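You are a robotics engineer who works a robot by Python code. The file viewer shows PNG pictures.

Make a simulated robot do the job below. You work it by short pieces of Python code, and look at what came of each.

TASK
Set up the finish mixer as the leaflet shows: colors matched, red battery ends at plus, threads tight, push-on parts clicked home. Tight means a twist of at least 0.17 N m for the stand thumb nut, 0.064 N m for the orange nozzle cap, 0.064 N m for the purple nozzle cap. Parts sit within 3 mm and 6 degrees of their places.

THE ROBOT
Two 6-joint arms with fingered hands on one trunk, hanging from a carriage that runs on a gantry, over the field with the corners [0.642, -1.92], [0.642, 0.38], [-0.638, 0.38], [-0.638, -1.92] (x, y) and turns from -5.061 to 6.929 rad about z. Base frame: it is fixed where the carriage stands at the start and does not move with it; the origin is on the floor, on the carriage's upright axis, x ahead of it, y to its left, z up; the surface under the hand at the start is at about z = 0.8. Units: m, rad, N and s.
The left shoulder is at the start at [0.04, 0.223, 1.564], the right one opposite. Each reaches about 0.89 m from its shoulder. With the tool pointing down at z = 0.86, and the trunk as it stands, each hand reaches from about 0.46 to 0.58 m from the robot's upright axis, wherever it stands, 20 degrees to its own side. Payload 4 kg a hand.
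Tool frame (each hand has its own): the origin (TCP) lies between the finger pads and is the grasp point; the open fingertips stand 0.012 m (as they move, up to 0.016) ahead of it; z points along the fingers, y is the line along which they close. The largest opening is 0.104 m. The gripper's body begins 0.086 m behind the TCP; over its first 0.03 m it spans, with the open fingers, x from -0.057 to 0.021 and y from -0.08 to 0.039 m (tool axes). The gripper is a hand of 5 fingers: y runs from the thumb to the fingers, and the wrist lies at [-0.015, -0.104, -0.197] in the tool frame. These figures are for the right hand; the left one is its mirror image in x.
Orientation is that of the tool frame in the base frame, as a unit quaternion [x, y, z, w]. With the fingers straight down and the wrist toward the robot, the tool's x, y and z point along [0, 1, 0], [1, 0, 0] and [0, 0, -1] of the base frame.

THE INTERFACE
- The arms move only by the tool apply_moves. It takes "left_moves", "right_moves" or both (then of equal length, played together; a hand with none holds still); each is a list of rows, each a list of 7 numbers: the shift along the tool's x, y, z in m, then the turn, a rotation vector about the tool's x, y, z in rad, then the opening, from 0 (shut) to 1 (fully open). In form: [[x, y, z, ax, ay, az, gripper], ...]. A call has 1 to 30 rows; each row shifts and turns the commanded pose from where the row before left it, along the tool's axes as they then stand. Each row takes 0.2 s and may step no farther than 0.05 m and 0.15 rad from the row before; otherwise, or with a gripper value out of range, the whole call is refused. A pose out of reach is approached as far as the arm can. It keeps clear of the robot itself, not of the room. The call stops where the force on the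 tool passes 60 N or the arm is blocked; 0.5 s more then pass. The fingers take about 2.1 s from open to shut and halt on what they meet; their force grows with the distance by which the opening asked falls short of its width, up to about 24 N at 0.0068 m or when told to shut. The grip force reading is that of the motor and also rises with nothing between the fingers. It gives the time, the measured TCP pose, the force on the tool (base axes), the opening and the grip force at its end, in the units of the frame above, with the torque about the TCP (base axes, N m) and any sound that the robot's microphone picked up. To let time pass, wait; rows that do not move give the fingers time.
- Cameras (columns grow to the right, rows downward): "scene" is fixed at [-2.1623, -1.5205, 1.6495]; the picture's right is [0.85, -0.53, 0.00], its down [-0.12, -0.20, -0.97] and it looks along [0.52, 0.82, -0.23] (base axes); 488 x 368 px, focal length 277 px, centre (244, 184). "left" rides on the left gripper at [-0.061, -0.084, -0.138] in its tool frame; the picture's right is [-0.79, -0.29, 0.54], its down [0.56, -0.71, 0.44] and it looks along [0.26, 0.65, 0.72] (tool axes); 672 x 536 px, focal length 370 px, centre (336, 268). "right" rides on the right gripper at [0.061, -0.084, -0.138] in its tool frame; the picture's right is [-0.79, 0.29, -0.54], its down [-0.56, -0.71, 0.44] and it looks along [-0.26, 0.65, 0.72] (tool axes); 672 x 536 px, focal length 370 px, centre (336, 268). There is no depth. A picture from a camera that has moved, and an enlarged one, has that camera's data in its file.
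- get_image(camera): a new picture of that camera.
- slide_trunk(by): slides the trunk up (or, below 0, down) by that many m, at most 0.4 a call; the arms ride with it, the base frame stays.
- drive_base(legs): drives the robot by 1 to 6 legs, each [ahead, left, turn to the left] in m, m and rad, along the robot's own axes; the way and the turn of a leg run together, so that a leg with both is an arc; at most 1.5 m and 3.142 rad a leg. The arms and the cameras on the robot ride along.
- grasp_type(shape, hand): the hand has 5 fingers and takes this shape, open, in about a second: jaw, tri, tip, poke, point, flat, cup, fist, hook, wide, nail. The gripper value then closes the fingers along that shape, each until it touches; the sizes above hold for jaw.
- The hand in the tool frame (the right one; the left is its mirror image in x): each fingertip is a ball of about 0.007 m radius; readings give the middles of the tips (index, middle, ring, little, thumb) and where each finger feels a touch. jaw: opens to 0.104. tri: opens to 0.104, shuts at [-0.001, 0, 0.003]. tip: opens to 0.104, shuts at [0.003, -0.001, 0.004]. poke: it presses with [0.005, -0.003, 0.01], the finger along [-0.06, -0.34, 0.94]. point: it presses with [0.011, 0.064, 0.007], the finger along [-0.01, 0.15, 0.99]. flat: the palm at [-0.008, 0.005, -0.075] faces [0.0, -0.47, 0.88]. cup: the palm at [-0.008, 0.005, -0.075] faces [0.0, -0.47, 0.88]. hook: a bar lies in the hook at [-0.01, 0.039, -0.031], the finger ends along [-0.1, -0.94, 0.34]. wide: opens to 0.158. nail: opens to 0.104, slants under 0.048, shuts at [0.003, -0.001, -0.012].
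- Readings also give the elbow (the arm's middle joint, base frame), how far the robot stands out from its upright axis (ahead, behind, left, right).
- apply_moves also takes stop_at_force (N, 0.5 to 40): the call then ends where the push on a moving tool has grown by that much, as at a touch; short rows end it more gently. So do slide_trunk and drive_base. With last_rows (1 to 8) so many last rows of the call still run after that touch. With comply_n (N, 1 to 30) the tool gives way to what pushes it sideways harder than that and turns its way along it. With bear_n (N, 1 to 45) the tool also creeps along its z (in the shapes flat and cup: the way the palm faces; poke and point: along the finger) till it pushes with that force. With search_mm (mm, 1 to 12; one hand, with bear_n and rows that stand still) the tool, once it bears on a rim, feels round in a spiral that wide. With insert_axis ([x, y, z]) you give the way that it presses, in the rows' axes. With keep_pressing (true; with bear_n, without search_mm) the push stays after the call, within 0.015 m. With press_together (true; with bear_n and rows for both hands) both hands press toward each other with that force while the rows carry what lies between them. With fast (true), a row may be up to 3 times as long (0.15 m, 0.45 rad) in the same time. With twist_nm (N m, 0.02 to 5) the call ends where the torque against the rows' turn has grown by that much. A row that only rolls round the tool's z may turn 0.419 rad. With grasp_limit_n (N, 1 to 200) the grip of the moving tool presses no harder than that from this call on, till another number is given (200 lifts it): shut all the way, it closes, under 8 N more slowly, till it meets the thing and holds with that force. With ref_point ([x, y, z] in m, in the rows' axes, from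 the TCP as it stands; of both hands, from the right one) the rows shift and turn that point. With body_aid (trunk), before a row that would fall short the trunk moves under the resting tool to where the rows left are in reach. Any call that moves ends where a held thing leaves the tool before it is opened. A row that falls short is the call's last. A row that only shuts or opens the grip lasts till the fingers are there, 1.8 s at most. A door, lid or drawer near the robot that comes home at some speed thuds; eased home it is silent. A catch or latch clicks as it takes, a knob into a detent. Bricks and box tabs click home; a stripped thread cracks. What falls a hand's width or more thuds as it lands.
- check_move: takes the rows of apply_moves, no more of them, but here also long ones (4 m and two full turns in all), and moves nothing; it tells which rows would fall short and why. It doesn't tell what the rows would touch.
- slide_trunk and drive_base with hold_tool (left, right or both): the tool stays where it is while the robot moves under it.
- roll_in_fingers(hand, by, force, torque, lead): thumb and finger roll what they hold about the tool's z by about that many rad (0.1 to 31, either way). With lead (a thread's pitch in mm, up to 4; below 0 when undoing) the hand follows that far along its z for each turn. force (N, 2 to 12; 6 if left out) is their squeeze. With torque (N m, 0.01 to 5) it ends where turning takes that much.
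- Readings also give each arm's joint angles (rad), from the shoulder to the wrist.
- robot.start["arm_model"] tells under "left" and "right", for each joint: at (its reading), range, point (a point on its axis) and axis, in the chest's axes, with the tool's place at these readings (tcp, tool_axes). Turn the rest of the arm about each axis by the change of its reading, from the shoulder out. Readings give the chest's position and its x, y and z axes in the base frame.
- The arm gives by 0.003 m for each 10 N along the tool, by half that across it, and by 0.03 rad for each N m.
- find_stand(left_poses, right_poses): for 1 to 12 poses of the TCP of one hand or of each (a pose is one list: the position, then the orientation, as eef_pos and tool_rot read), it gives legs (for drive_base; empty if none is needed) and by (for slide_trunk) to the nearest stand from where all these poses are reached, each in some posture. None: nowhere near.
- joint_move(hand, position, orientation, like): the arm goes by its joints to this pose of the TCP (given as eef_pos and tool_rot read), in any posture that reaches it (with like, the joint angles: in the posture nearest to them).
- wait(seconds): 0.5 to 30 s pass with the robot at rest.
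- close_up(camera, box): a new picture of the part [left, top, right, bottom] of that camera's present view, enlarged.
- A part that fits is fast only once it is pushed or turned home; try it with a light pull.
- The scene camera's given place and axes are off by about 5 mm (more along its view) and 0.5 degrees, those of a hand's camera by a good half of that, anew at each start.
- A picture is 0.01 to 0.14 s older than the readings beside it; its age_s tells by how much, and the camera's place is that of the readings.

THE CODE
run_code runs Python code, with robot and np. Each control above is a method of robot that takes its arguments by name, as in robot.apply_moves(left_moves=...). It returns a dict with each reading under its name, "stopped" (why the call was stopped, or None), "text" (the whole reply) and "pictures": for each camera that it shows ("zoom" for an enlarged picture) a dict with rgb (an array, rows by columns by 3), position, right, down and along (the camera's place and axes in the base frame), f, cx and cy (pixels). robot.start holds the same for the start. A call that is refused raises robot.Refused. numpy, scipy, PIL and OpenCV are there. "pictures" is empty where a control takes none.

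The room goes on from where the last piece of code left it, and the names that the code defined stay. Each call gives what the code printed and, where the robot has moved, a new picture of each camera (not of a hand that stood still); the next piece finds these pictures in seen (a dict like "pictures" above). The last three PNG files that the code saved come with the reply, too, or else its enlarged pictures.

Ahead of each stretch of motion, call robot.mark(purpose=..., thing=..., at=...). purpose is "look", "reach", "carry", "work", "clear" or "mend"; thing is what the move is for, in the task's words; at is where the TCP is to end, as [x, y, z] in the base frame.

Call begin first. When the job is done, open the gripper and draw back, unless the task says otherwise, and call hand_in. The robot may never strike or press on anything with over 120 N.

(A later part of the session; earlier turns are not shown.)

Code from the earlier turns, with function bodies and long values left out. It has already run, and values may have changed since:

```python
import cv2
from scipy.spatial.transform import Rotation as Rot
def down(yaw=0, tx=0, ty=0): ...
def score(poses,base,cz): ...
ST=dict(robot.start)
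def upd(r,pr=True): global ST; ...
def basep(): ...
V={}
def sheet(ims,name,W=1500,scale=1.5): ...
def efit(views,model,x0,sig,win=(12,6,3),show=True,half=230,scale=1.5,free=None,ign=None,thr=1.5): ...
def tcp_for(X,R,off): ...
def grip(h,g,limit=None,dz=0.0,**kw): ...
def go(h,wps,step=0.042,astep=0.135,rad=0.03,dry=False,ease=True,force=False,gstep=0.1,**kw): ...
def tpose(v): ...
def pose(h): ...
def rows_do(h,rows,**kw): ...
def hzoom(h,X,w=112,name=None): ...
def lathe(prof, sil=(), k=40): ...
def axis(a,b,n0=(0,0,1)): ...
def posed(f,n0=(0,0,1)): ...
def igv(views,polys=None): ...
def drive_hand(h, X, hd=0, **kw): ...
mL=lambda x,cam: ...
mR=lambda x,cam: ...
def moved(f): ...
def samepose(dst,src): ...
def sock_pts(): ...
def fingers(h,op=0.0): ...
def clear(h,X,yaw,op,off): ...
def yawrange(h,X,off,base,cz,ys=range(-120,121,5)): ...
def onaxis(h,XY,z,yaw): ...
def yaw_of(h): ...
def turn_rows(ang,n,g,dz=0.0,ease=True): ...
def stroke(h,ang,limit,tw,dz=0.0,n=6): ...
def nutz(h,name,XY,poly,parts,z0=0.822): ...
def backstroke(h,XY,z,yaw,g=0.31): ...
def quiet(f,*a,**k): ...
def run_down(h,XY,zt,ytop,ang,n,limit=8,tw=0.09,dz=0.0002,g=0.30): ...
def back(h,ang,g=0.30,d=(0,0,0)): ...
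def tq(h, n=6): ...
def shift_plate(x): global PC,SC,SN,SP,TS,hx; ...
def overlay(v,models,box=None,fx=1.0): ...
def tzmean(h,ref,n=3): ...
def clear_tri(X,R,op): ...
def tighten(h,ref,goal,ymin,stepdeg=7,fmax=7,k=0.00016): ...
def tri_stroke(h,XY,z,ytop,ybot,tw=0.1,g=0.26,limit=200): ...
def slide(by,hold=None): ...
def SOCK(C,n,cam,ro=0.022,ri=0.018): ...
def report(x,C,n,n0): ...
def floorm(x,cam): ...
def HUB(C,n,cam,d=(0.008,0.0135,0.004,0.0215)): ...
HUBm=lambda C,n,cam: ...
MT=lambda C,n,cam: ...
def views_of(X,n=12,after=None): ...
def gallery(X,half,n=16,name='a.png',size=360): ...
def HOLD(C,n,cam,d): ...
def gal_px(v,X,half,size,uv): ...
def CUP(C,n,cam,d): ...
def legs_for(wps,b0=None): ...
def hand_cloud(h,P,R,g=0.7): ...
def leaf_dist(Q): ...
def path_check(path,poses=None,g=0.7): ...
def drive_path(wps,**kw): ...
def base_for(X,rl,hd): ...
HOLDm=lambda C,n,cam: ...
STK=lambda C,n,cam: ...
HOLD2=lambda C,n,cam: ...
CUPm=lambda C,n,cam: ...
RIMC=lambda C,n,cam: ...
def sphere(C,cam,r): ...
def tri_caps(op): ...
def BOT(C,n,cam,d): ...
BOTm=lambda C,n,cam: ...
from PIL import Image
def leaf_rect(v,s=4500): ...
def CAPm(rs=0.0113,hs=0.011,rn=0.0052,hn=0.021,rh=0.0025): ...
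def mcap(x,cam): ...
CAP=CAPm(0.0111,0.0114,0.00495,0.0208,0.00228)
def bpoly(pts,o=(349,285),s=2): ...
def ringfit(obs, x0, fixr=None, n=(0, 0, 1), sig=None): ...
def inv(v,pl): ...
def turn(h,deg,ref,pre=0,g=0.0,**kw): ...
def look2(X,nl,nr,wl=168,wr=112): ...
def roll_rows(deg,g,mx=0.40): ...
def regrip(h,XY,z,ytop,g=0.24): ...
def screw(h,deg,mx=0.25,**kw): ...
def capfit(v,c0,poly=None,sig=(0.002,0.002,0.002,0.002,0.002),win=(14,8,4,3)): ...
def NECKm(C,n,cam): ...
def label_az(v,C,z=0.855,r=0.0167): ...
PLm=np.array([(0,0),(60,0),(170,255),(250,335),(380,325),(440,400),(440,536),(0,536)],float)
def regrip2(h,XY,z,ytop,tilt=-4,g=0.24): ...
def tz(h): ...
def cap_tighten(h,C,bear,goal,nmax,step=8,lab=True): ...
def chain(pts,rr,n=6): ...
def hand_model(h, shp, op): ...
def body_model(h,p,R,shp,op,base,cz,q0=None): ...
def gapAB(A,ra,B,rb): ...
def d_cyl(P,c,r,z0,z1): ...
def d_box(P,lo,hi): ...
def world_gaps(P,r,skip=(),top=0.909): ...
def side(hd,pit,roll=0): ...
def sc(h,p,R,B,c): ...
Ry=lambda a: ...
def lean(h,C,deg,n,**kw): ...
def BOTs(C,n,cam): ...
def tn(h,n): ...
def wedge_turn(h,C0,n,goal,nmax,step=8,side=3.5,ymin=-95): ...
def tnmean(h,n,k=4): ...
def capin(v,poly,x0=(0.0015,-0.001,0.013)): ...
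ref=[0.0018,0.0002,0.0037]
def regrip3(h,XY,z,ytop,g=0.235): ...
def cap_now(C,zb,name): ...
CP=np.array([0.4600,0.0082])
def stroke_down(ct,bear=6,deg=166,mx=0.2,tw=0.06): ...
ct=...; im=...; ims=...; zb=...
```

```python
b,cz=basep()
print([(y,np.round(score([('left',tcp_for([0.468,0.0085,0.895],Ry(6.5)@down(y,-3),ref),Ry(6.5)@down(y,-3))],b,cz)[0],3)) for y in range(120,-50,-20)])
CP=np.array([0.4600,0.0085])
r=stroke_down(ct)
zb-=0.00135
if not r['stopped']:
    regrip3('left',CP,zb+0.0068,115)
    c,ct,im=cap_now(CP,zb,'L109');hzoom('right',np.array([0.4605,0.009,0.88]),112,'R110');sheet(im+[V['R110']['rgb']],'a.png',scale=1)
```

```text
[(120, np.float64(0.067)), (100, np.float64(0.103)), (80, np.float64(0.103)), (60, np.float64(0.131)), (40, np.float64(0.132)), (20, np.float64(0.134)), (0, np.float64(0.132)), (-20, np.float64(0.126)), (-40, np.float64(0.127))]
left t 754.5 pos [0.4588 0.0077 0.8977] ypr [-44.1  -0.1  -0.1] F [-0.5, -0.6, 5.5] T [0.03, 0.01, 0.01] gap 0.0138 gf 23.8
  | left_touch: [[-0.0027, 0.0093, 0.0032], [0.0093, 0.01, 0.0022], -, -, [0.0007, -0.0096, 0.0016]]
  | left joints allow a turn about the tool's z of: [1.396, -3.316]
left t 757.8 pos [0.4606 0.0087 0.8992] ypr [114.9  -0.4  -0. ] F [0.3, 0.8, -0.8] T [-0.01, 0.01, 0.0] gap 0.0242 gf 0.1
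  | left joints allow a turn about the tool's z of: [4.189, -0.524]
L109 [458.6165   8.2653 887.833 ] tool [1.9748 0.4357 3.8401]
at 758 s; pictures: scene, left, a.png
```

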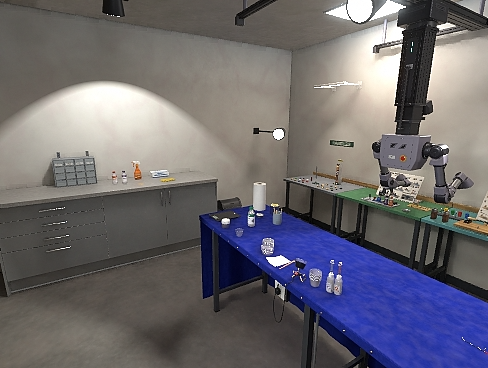

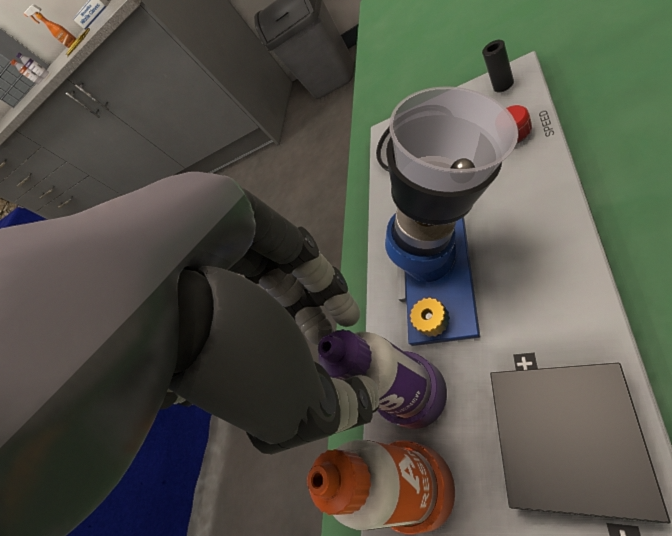

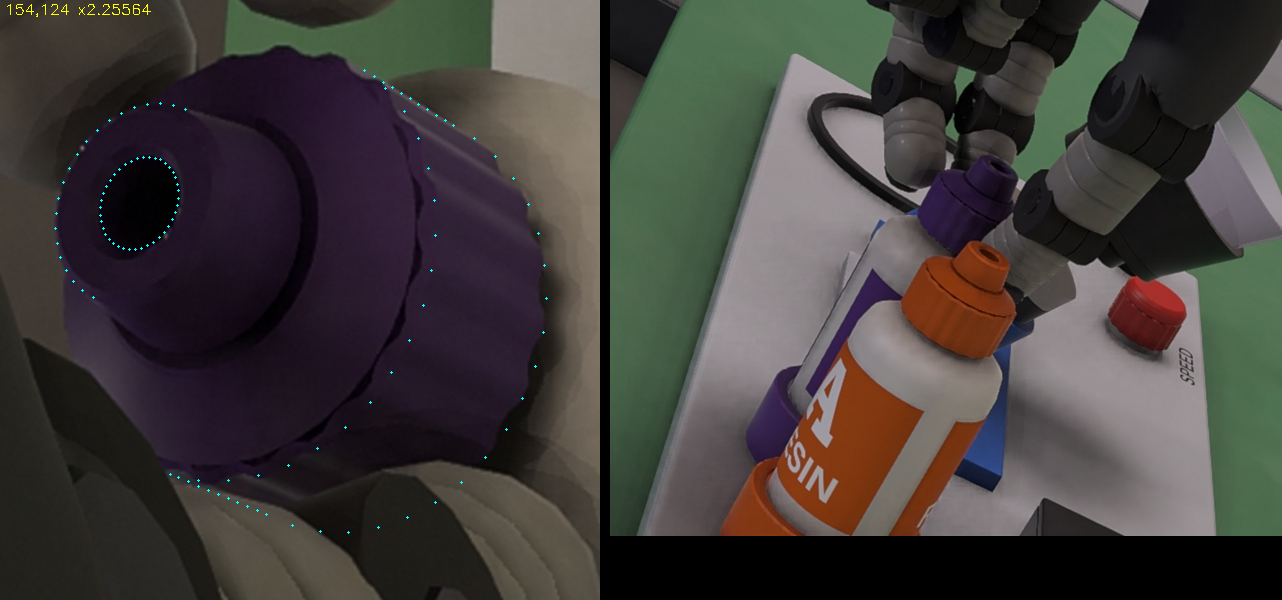

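```python
robot.mark(purpose='work',thing='purple nozzle cap',at=[0.467,0.009,0.899])
rows_do('left',[[0.0002,0.0002,0.0,-0.045,0,0,0.18]]+[[0,0,0,0,0,0,0.0]]*2,grasp_limit_n=200,ref_point=ref)
R_up=pose('left')[1];P_up=pose('left')[0]
r=lean('left',(0.4588,0.0083),11,11,stop_at_force=2.5)
print('lean',np.degrees(Rot.from_matrix(pose('left')[1]@R_up.T).as_rotvec()),pose('left')[0]-P_up)
look2(np.array([0.464,0.009,0.87]),'L110','R111',wr=134)
```

```text
left t 759.4 pos [0.4603 0.0085 0.8992] ypr [114.9  -2.7   0.2] F [0.0, 0.8, -0.7] T [0.02, -0.01, -0.03] gap 0.0168 gf 23.9
  | left_mean force: [-0.01, -0.1, 0.09]
  | left_touch: [[-0.005, 0.0127, 0.0028], [0.0078, 0.0107, 0.0028], -, -, [0.0005, -0.0068, 0.0025]]
  | right_mean force: [0.02, 0.35, -0.04]
  | left joints allow a turn about the tool's z of: [4.014, -0.524]
left t 762.1 pos [0.4722 0.0078 0.9006] ypr [114.3  -6.8   9. ] F [-0.3, -0.1, -0.5] T [0.01, 0.0, 0.03] gap 0.0159 gf 24.0
  STOPPED: stopped in row 11 (left hand): the force on the tool changed by as much as was asked; the commanded pose now lies on the row's line, as far along as the tool got
  | left_touch: [[-0.0042, 0.0123, 0.0027], [0.007, 0.0105, 0.0033], -, -, [0.0011, -0.0067, 0.0017]]
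  | left joints allow a turn about the tool's z of: [4.189, -0.698]
  | stopped in row 11 (left hand): the force on the tool changed by as much as was asked; the commanded pose now lies on the row's line, as far along as the tool got
lean [0.0495 9.7226 0.1427] [ 0.0119 -0.0007  0.0014]
at 762 s; pictures: scene, left, a.png
```

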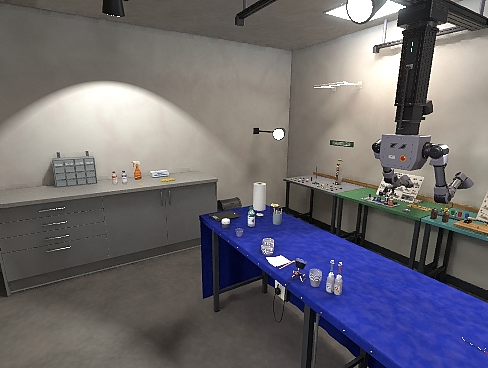

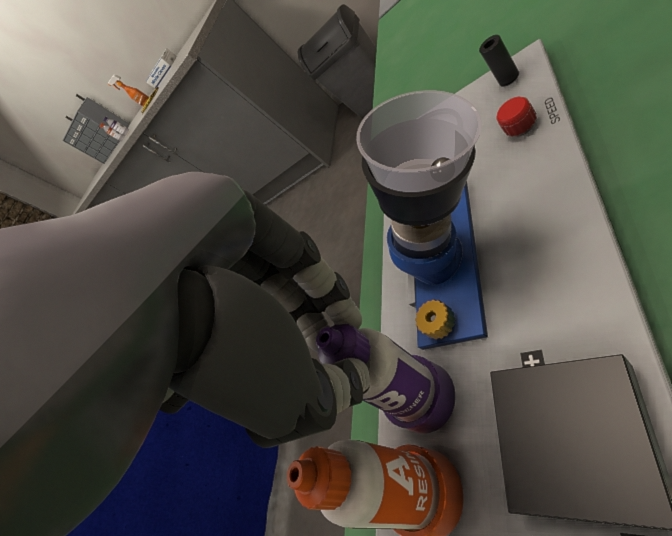

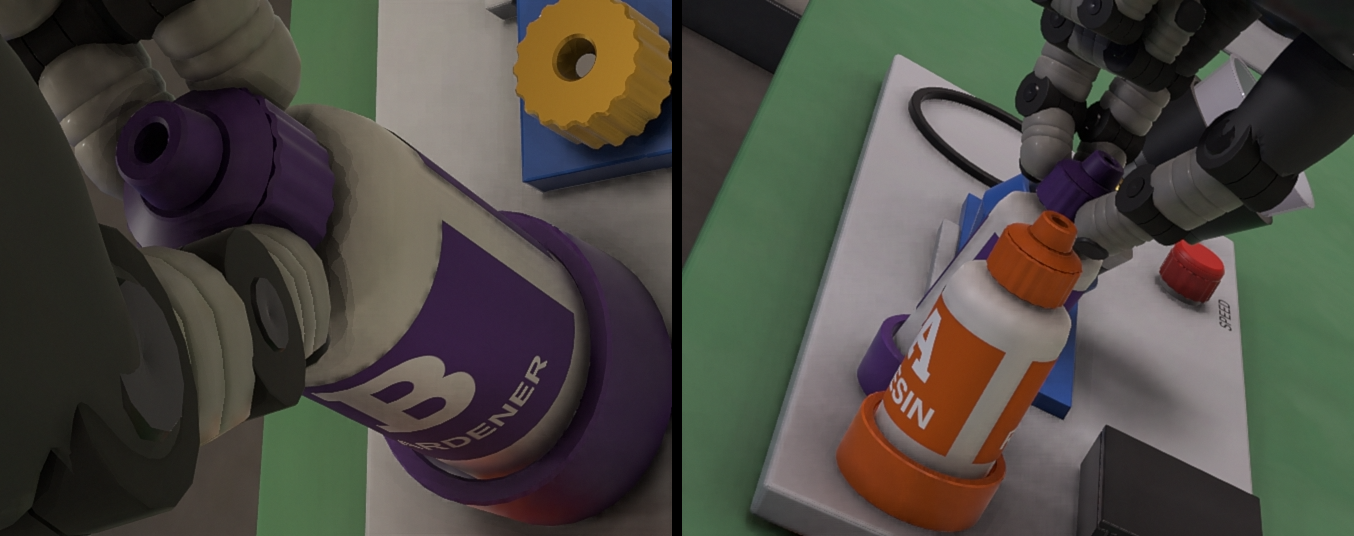

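```python
x,im=efit(['L110'],posed(BOTs),[0.4588,0.0085,0.8165,0.16,0.0],[0.001,0.001,0.001,0.03,0.03],win=(14,8,5,3));nb=axis(x[3],x[4],(0,0,1));print(x,nb,np.degrees(np.arccos(nb[2])));sheet(im,'b.png',scale=1)
p,R=pose('left');X=p+R@np.array(ref);print(X);b,cz=basep();n_=np.array([np.sin(np.radians(9.3)),0,np.cos(np.radians(9.3))])
for d in range(0,160,15):
    Q=Rot.from_rotvec(-n_*np.radians(d)).as_matrix()@R;A,ra,s,q=body_model('left',tcp_for(X,Q,ref),Q,'tri',0.006,b,cz)
    w=world_gaps(A,ra,skip=('botP','capP'));print(115-d,round(s,3),'cup %.3f capO %.3f'%(w['cup'],w['capO']),end=' | ')
```

```text
[0.4592 0.0071 0.8172 0.1604 0.0205] [0.1584 0.0202 0.9872] 9.186996902577807
[0.4698 0.0074 0.8973]
115 0.072 cup 0.022 capO 0.016 | 100 0.107 cup 0.023 capO 0.011 | 85 0.101 cup 0.016 capO 0.008 | 70 0.111 cup 0.014 capO 0.008 | 55 0.138 cup 0.017 capO 0.010 | 40 0.135 cup 0.019 capO 0.014 | 25 0.136 cup 0.018 capO 0.019 | 10 0.136 cup 0.015 capO 0.024 | -5 0.132 cup 0.016 capO 0.026 | -20 0.129 cup 0.017 capO 0.022 | -35 0.13 cup 0.019 capO 0.017 |
at 762 s; pictures: b.png
```

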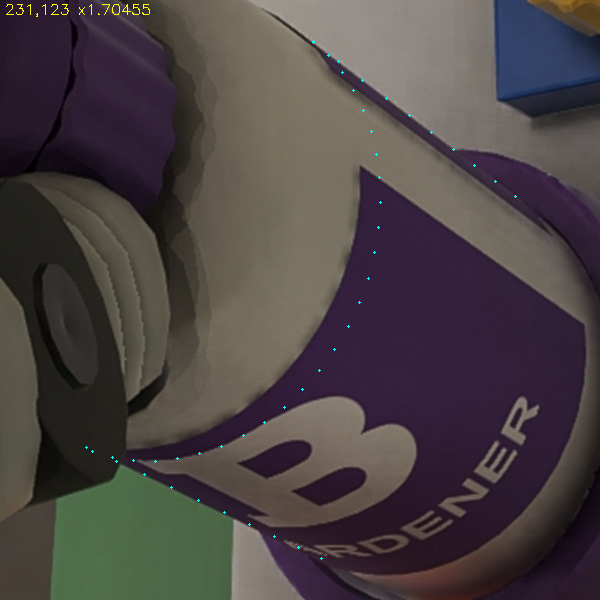

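```python
ref=[0.0007,0.0026,0.003];nb=np.array([0.162,0.008,0.987]);nb/=np.linalg.norm(nb)
def wedge_run(h,n,nmax,deg=24,side=3.0,ymin=-40,stop=0.055):
    log=[]
    for i in range(nmax):
        if yaw_of(h)-deg<ymin: break
        R=pose(h)[1];F=np.array(ST[h+'_ft_force']);sh=R.T@np.clip((F-[-side,0,1.0])*0.00025,-0.0008,0.0008)
        rv=R.T@(-n*np.radians(deg)/4);ST[h+'_touch']=None
        r=quiet(rows_do,h,[[*map(float,sh/2),*map(float,rv),0.0]]*2+[[0,0,0,*map(float,rv),0.0]]*2,ref_point=ref,twist_nm=0.07)
        log.append(tn(h,n))
        print('yaw %.1f z %.4f Tn %.3f'%(yaw_of(h),pose(h)[0][2],log[-1]),'T',ST[h+'_wrist_torque'],'F',ST[h+'_ft_force'],'touchz',[t and t[2] for t in (ST[h+'_touch'] or [])],r['stopped'] or '',[l for l in r['text'].split('\n') if 'heard' in l])
        if r['stopped'] or log[-1]>=stop or np.linalg.norm(ST[h+'_ft_force'][:2])>6: break
    return log
log=wedge_run('left',nb,6)
look2(np.array([0.464,0.009,0.87]),'L111','R112',wr=134)
```

```text
yaw 90.5 z 0.9008 Tn 0.013 T [0.06, 0.0, 0.01] F [-2.1, -1.6, 0.1] touchz [0.0026, 0.0035, None, None, 0.002]  []
yaw 66.7 z 0.9013 Tn 0.046 T [0.01, 0.0, 0.05] F [-2.1, -1.6, 0.4] touchz [0.0019, 0.0031, None, None, 0.002]  []
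yaw 43.1 z 0.9012 Tn -0.030 T [0.03, 0.01, -0.03] F [-2.5, -0.6, -0.4] touchz [0.0033, 0.0035, None, None, 0.0026]  []
yaw 19.2 z 0.9012 Tn 0.003 T [0.03, -0.02, 0.0] F [-2.1, -0.9, 2.1] touchz [0.0033, 0.0032, None, None, 0.0021]  []
yaw -4.7 z 0.9006 Tn 0.110 T [0.02, -0.03, 0.11] F [-2.0, 0.1, 0.4] touchz [0.0034, 0.0058, None, None, 0.0022] stopped in row 4 (left hand): the torque grew by the amount asked; the commanded pose is now the measured one []
at 769 s; pictures: scene, left, a.png
```

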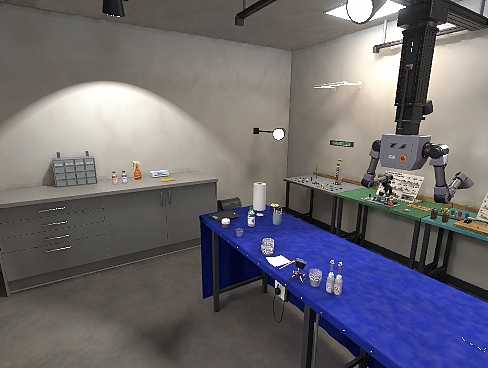

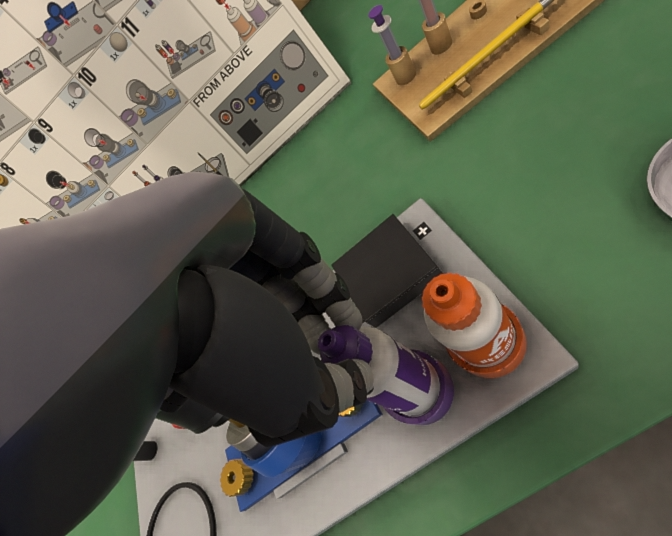

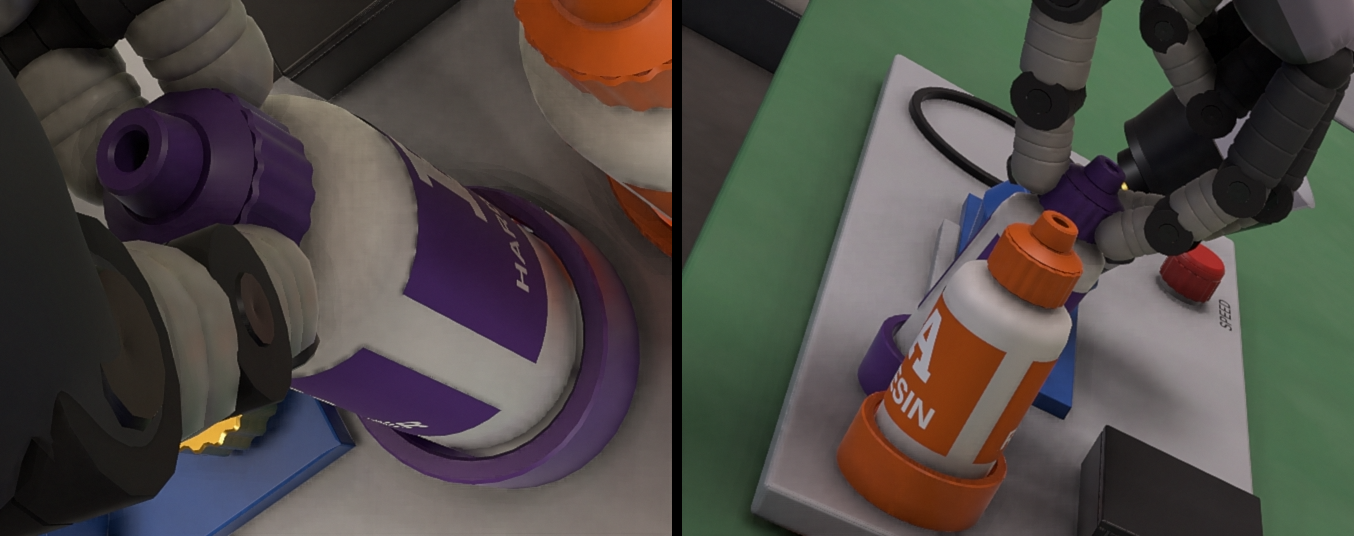

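```python
for i in range(3):
    upd(robot.wait(seconds=0.5),False);print(round(tn('left',nb),3),ST['left_mean force'],ST['left_touch'])
print(ST['left_fingertips'])
im=capin('L111',[(0,0),(30,0),(100,210),(160,240),(215,222),(290,232),(315,280),(320,536),(0,536)],(0.0007,0.0026,0.009))
im+=capin('L98',[(0,0),(40,0),(115,210),(190,252),(270,232),(335,250),(355,300),(355,536),(0,536)],(0.0007,0.002,0.010))
sheet(im,'a.png',scale=1)
```

```text
0.129 [-2.48, -0.26, 0.77] [[-0.0041, 0.0104, 0.003], [0.0074, 0.0099, 0.0048], None, None, [-0.0005, -0.008, 0.002]]
0.074 [-2.02, 0.43, 0.96] [[-0.0052, 0.0107, 0.0039], [0.0074, 0.0097, 0.005], None, None, [0.0003, -0.0088, 0.0022]]
0.115 [-2.02, -0.12, 0.76] [[-0.0048, 0.011, 0.0032], [0.0075, 0.0099, 0.0052], None, None, [0.0, -0.009, 0.0017]]
[[-0.0063, 0.0144, 0.0034], [0.0101, 0.0134, 0.0021], [0.0271, -0.0036, -0.0651], [0.0433, -0.0073, -0.0709], [-0.0015, -0.0132, 0.0025]]
L111 [ 0.6981  1.0018 10.1439] [-0.432   3.4206]
L98 [1.2812 3.4332 8.6939] [-3.2676 -4.4343]
at 770 s; pictures: scene, a.png
```

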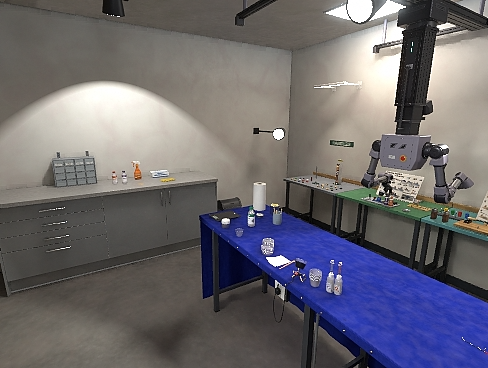

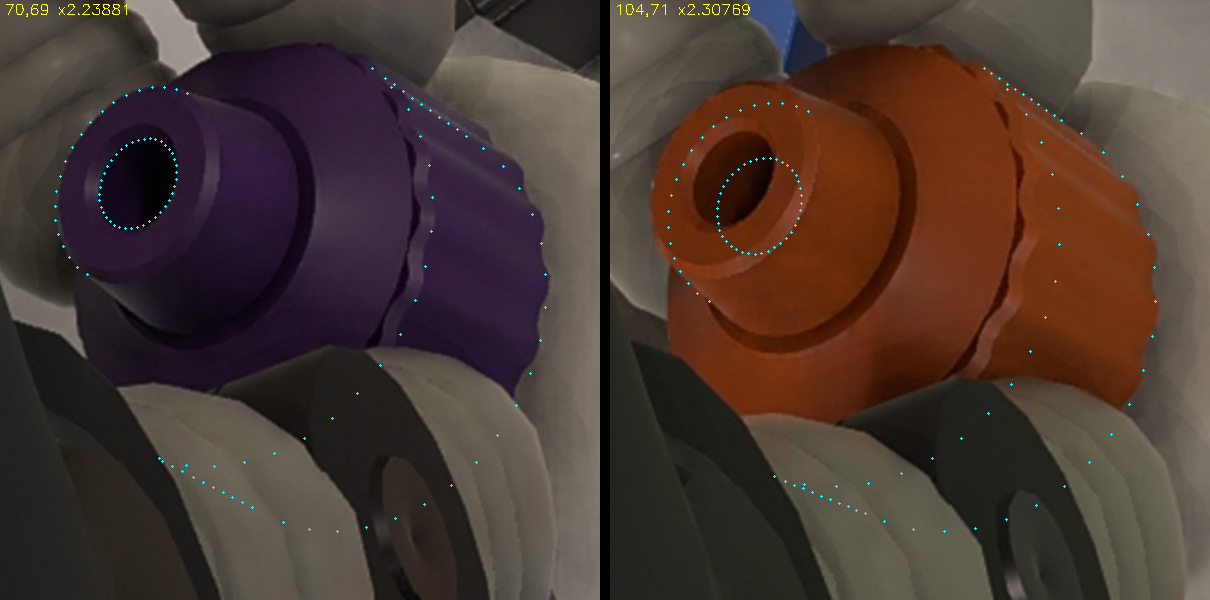

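```python
p,R=pose('left');X=p+R@np.array(ref);print(X)
R1=Ry(-9.2)@R;X1=np.array([0.4598,0.0080,X[2]-0.0012])
robot.mark(purpose='carry',thing='purple bottle',at=[0.458,0.007,0.899])
go('left',[(tcp_for(X1,R1,ref),R1,0.0)],step=0.0035,astep=0.045)
robot.mark(purpose='clear',thing='purple nozzle cap',at=[0.458,0.007,0.94])
ST['left_touch']=None
grip('left',0.27);print(ST['left_touch'])
look2(np.array([0.461,0.009,0.87]),'L112','R113',wr=134)
gallery(np.array([0.701,-0.155,0.845]),0.05,n=9,name='b.png',size=480)
```

```text
[0.4717 0.0108 0.8973]
left t 771.4 pos [0.456  0.007  0.9005] ypr [-4.9 -3.3  0.3] F [1.0, 0.3, 0.1] T [0.02, -0.06, -0.01] gap 0.0151 gf 23.9
  | left_touch: [[-0.0037, 0.0128, 0.0032], [0.0073, 0.012, 0.0033], -, -, [0.0017, -0.0073, 0.0027]]
  | left joints allow a turn about the tool's z of: [2.094, -2.618]
left t 772.9 pos [0.456  0.007  0.9005] ypr [-4.9 -3.2  0.3] F [0.4, -0.1, 0.4] T [0.01, 0.0, -0.01] gap 0.0283 gf 0.0
  | left_mean force: [-0.04, 0.09, -0.42]
  | right_mean force: [-0.09, -0.06, -0.11]
  | left joints allow a turn about the tool's z of: [2.094, -2.618]
  tips [-0.0064, 0.02, 0.0036] [0.0103, 0.0209, 0.0046] [0.0009, -0.0219, 0.0037]
None
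at 773 s; pictures: scene, left, a.png, b.png
```

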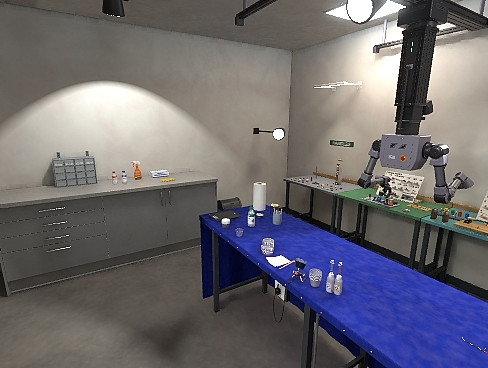

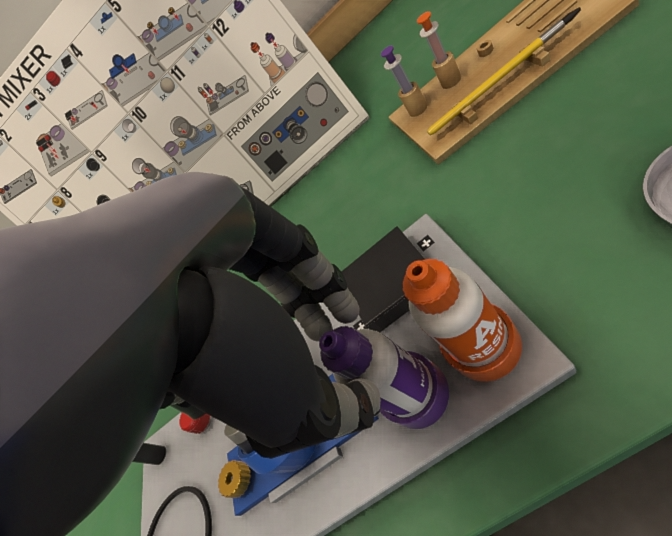

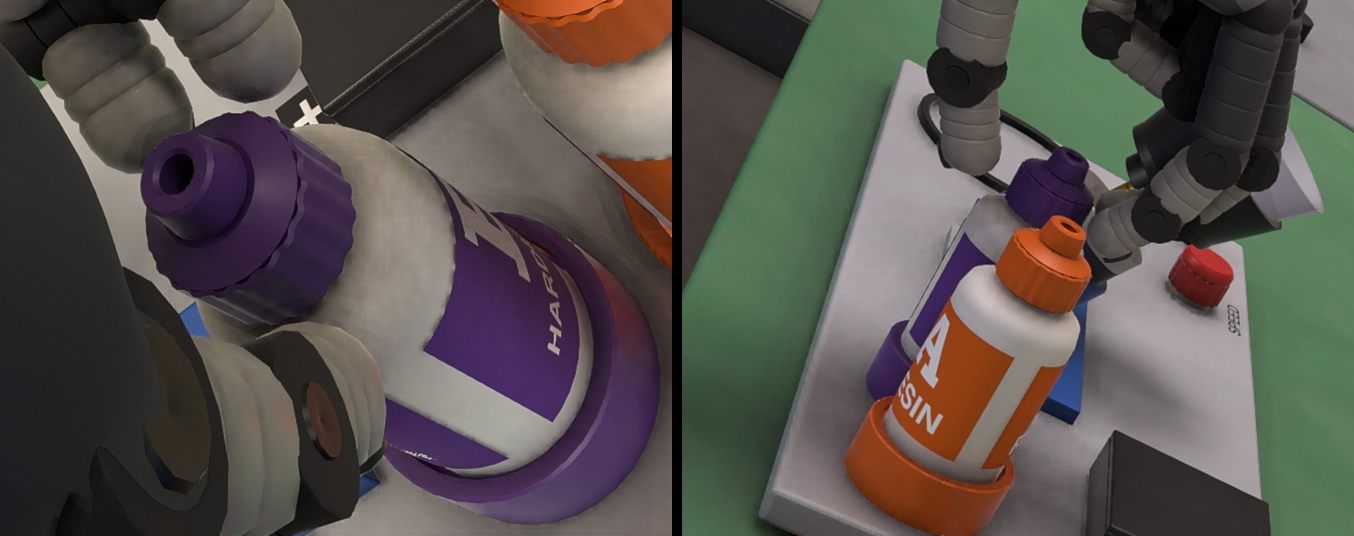

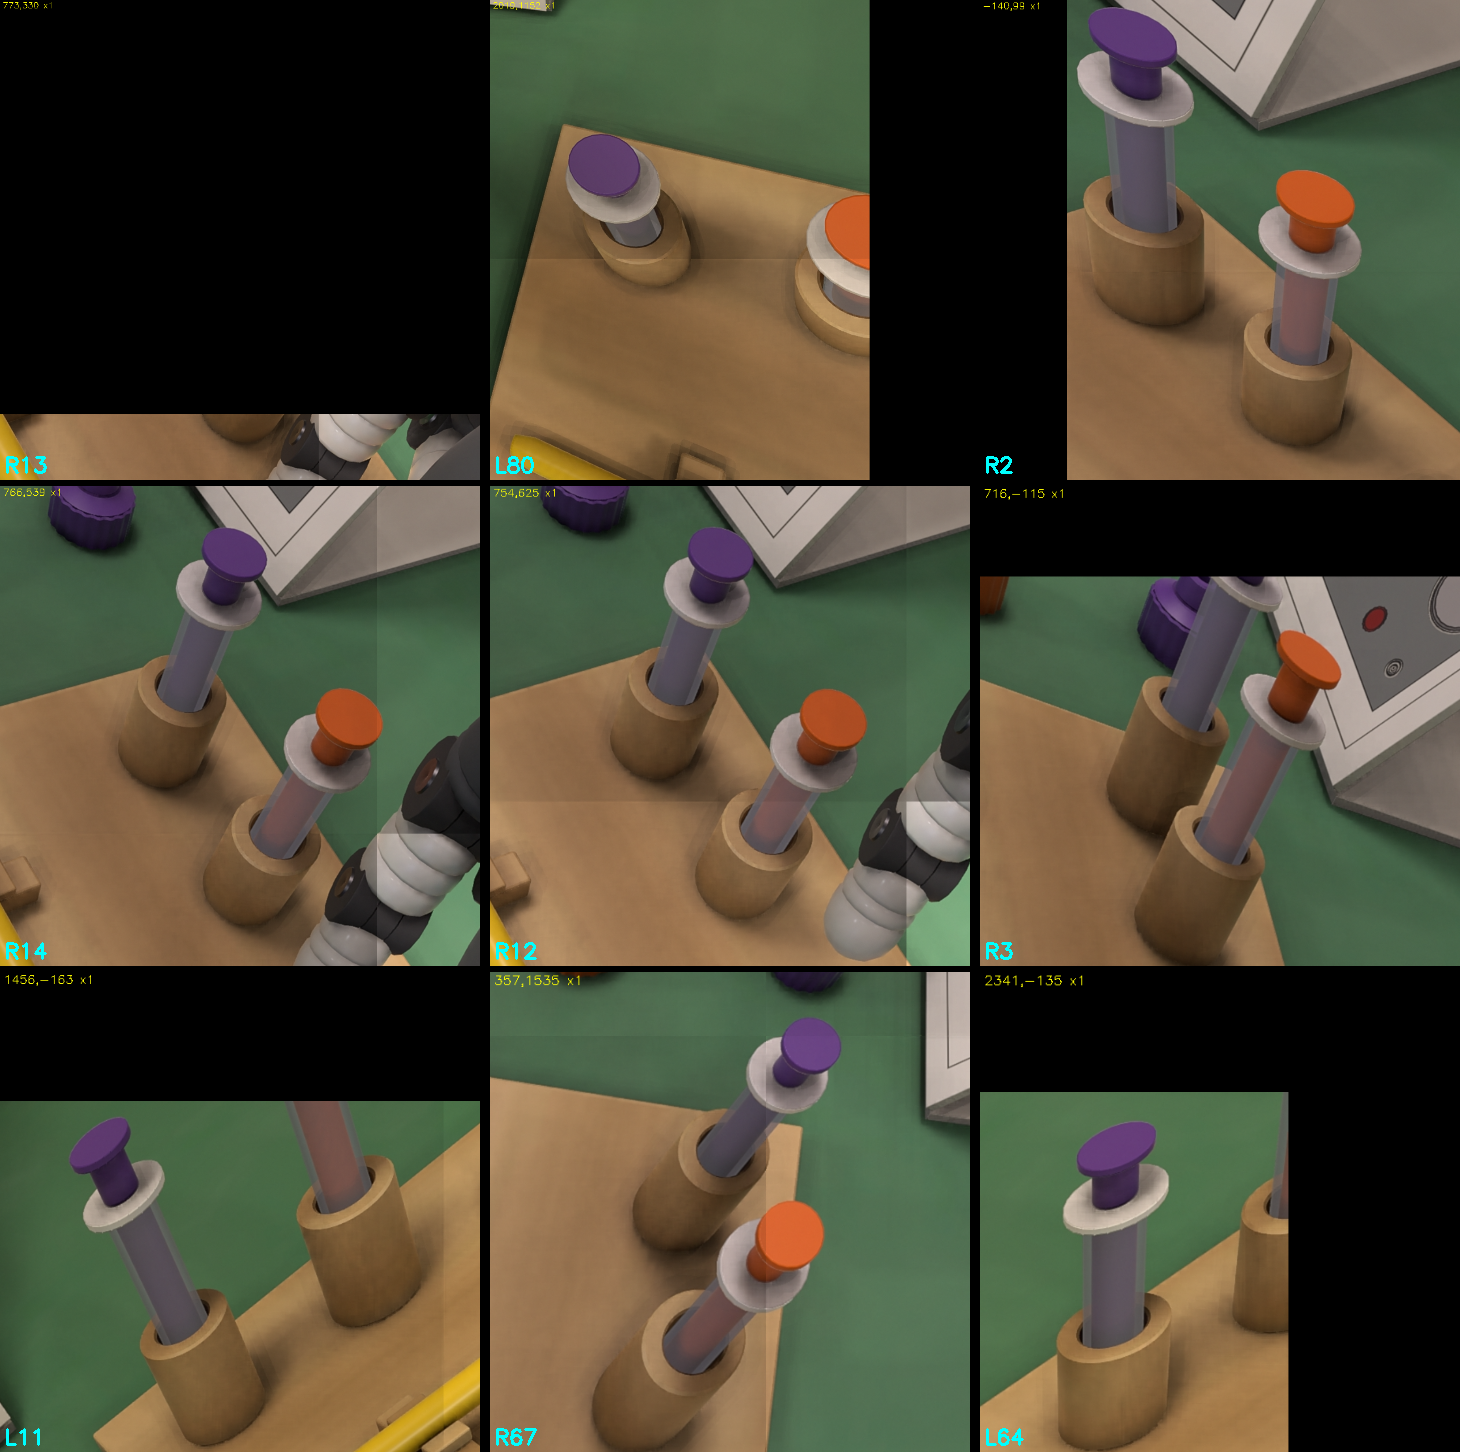

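```python
def SYRm(rp=0.0063,rf=0.009,df=0.0095,rb=0.0055):
    # origin: plunger top; n up
    return lathe([(0,rp,'all'),(-df,rf,'front')],[(-0.04,rb,-df-0.008,rb)])
def msyr(x,cam): return SYRm(*x[5:9])(np.array(x[:3]),axis(x[3],x[4],(0,0,1)),cam)
ims=[];SY={}
for k,c0,vs in (('P',(0.7018,-0.1356),['L80','R2','R12','R14','L11','L64','R67']),('O',(0.701,-0.1755),['R2','R12','R14','R3','R67'])):
    x,im=efit(vs,msyr,[*c0,0.8764,0,0,0.0063,0.009,0.0095,0.0055],[0.002,0.002,0.002,0.03,0.03,0.001,0.001,0.001,0.001],win=(10,6,3))
    print(k,x*1e3);ims+=[cv2.resize(i,(360,360)) for i in im];SY[k]=x
sheet(ims,'a.png',scale=1)
# leaflet drawing of the syringe
I=leaf_rect('R60',12000);Image.fromarray(I[2520:3600,200:1100]).save('b.png')
```

```text
P [ 702.3233 -135.4863  875.7421    8.0136    2.8381    6.3428    8.4204   11.3204    5.3016]
O [ 701.3638 -175.0204  876.2307    5.3072    6.5005    6.2318    8.7519   11.0396    5.2966]
at 773 s; pictures: a.png, b.png
```

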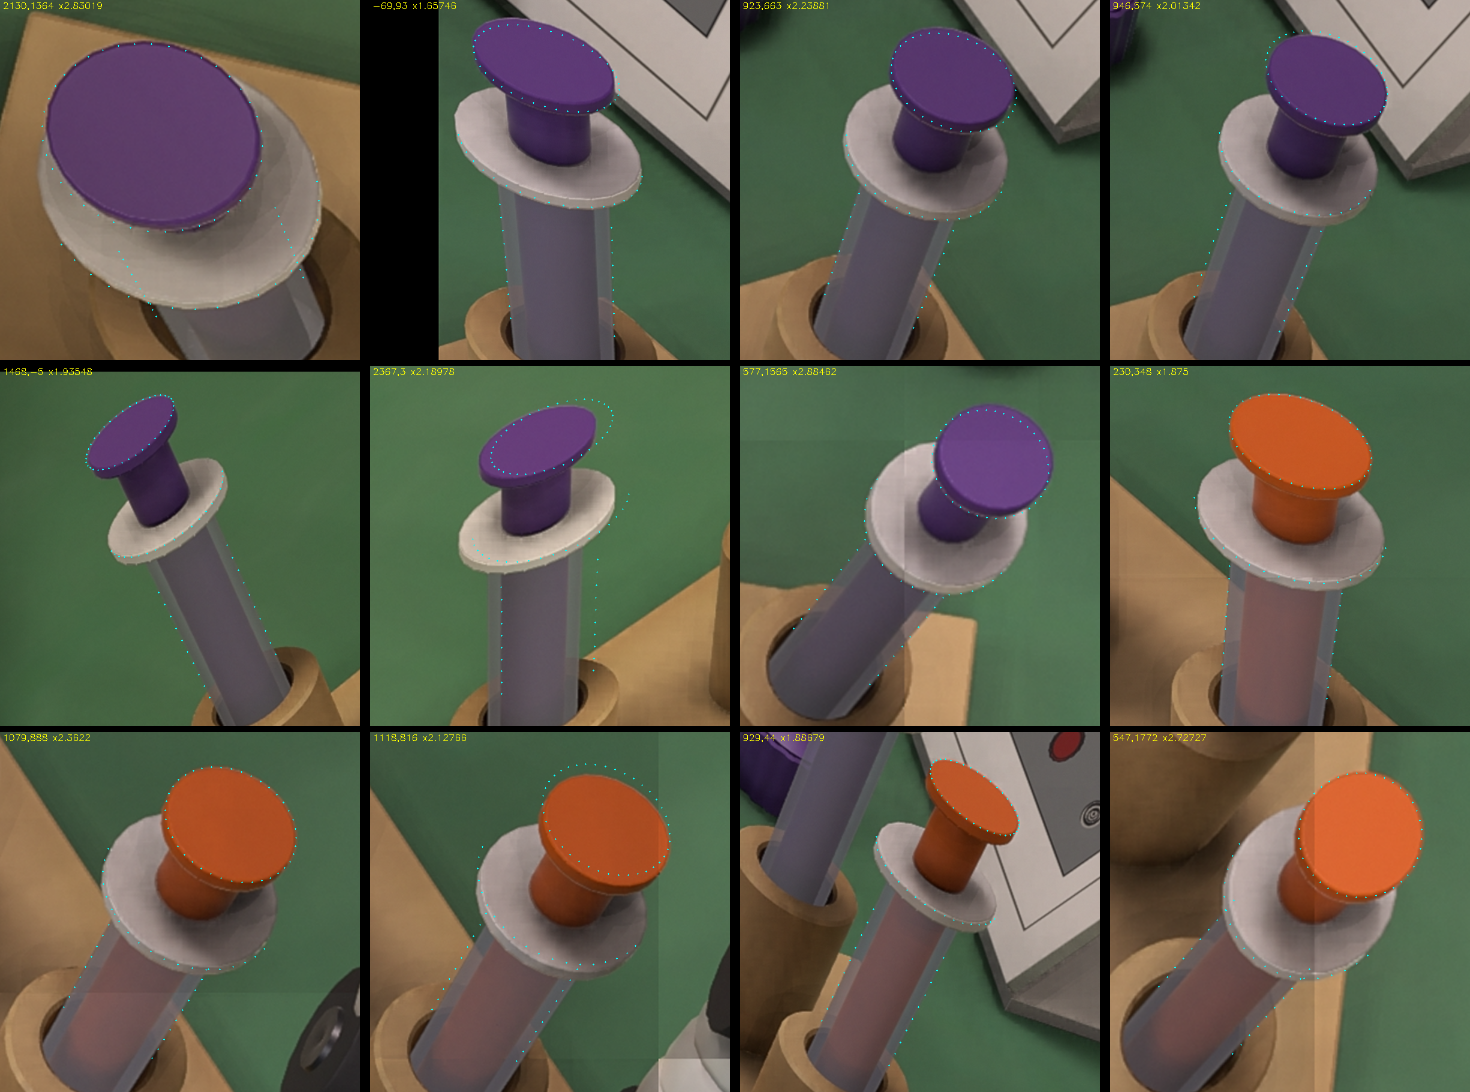

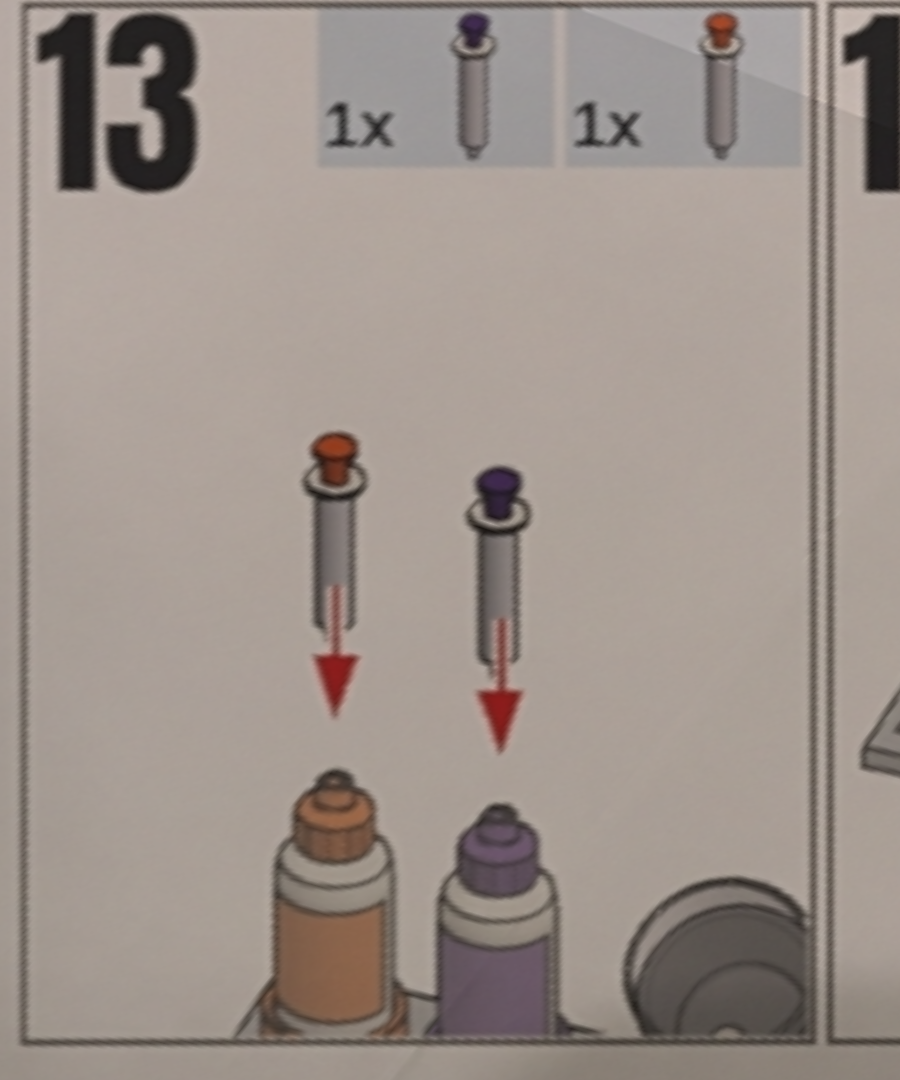

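```python
SYR=SYRm(0.0063,0.0086,0.0112,0.0053)
refS=[0.0018,-0.0018,0.0035]
p,R=pose('left');R1=down(0,-2)
robot.mark(purpose='clear',thing='purple nozzle cap',at=[0.457,0.007,0.932])
go('left',[(p+[0,0,0.02],R,0.27),(np.array([p[0],p[1],0.932]),R1,0.31)],rad=0.01)
robot.mark(purpose='reach',thing='purple syringe',at=[0.7023,-0.1355,0.853])
drive_hand('left',tcp_for([0.7022,-0.1355,0.92],pose('left')[1],refS))
hzoom('left',np.array([0.702,-0.1355,0.858]),168,'L113');hzoom('right',np.array([0.702,-0.1355,0.865]),112,'R114')
x,im=efit(['L113'],posed(SYR),[0.7022,-0.1355,0.876,0,0],[0.002,0.002,0.0005,0.02,0.02],win=(14,8,4,3));print(x*1e3);xs=x
sheet([V['L113']['rgb'],V['R114']['rgb']]+im,'a.png',scale=1)
```

```text
left t 773.8 pos [0.4563 0.0071 0.9319] ypr [ 0.1 -2.1 -0. ] F [0.1, 0.5, 0.1] T [-0.01, 0.0, 0.01] gap 0.0312 gf 0.0
  | left joints allow a turn about the tool's z of: [1.92, -2.269]
base [ 0.2605 -0.4801  0.0068] 1.4283 None L [ 0.7022 -0.1334  0.9321] R [ 0.7303 -0.5958  1.0303]
[ 702.5995 -136.1187  875.9413   -7.2133   -3.4384]
at 776 s; pictures: scene, right, left, a.png
```

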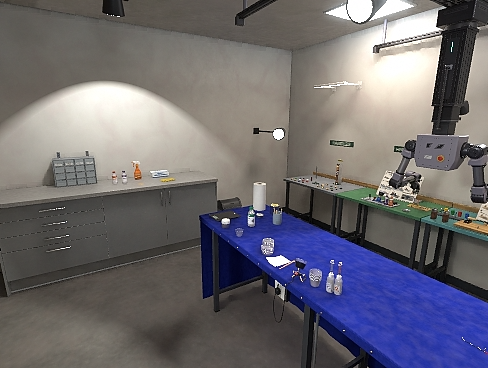

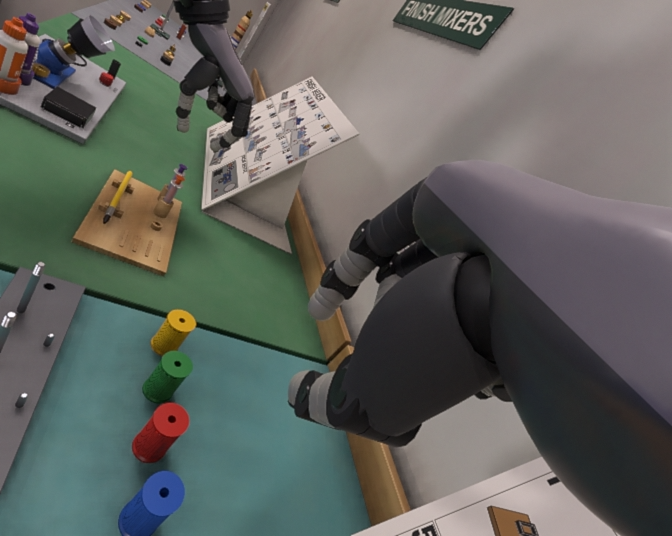

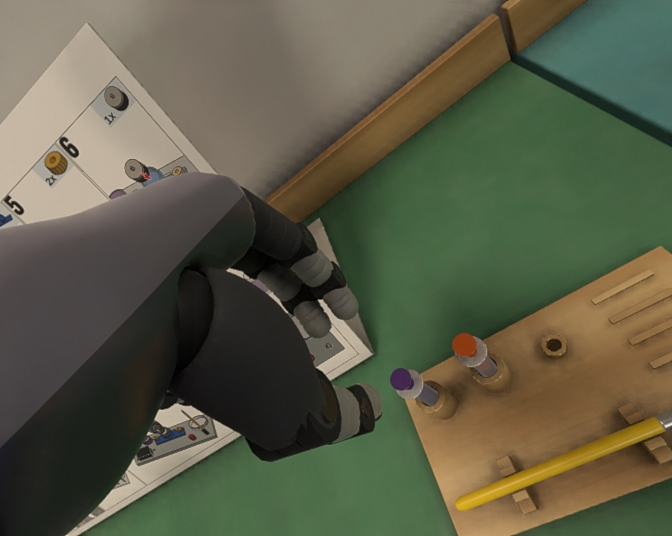

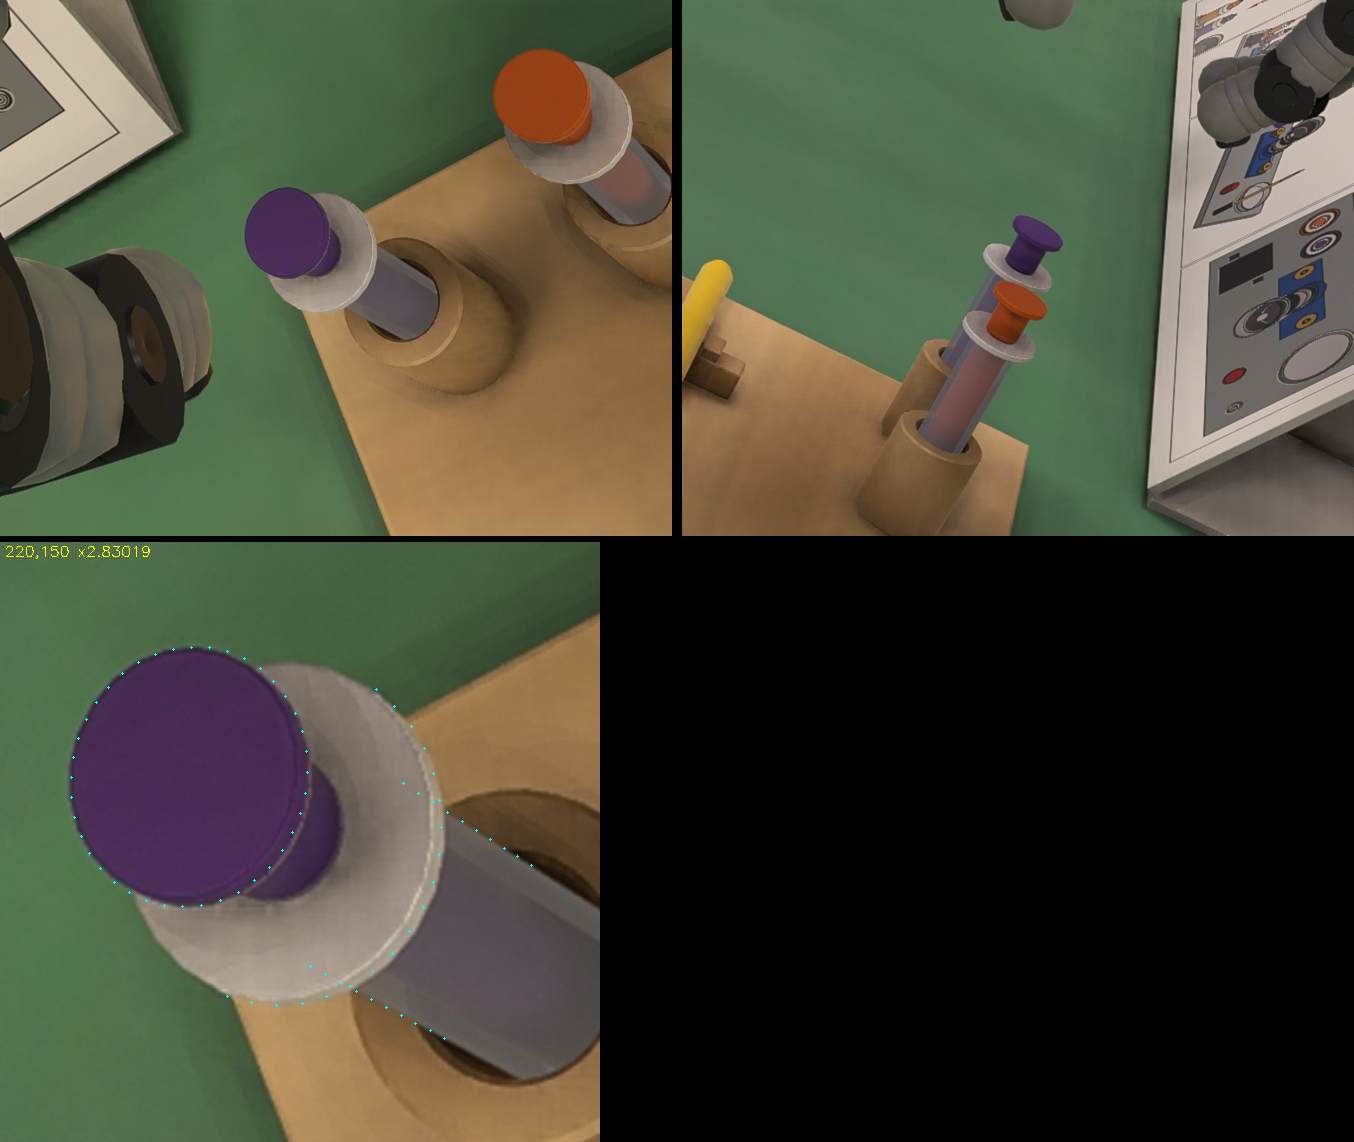

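```python
refS=[0.0018,0.0010,0.0035]
R1=down(0,-2);C=np.array([0.7026,-0.1360])
go('left',[(tcp_for([*C,0.905],R1,refS),R1,0.31),(tcp_for([*C,0.849],R1,refS),R1,0.30)],rad=0.01)
hzoom('left',np.array([0.702,-0.1355,0.855]),168,'L114');hzoom('right',np.array([0.702,-0.1355,0.86]),112,'R115')
thO=[(0,0),(60,0),(200,330),(260,360),(400,350),(460,420),(460,536),(0,536)]
x,im=efit(['L114'],posed(SYR),[*C,0.876,0,0],[0.002,0.002,0.0005,0.02,0.02],win=(14,8,4,3),ign=igv(['L114'],{'L114':[np.array([(0,0),(90,0),(215,300),(215,536),(0,536)],float)]}));print(x*1e3)
P,R=tpose('L114');print(R.T@(x[:3]-axis(x[3],x[4],(0,0,1))*0.027-P)*1e3)
sheet([V['L114']['rgb'],V['R115']['rgb']]+im,'a.png',scale=1)
```

```text
left t 776.8 pos [ 0.7015 -0.1385  0.8521] ypr [ 0.1 -2.1  0.1] F [-0.1, -0.5, 0.2] T [0.0, 0.0, -0.05] gap 0.0314 gf 0.0
  | left joints allow a turn about the tool's z of: [2.793, -2.967]
[ 701.4228 -135.8483  876.8687  -33.9062  -22.7643]
[3.2974 0.726  2.2663]
at 777 s; pictures: scene, left, a.png
```

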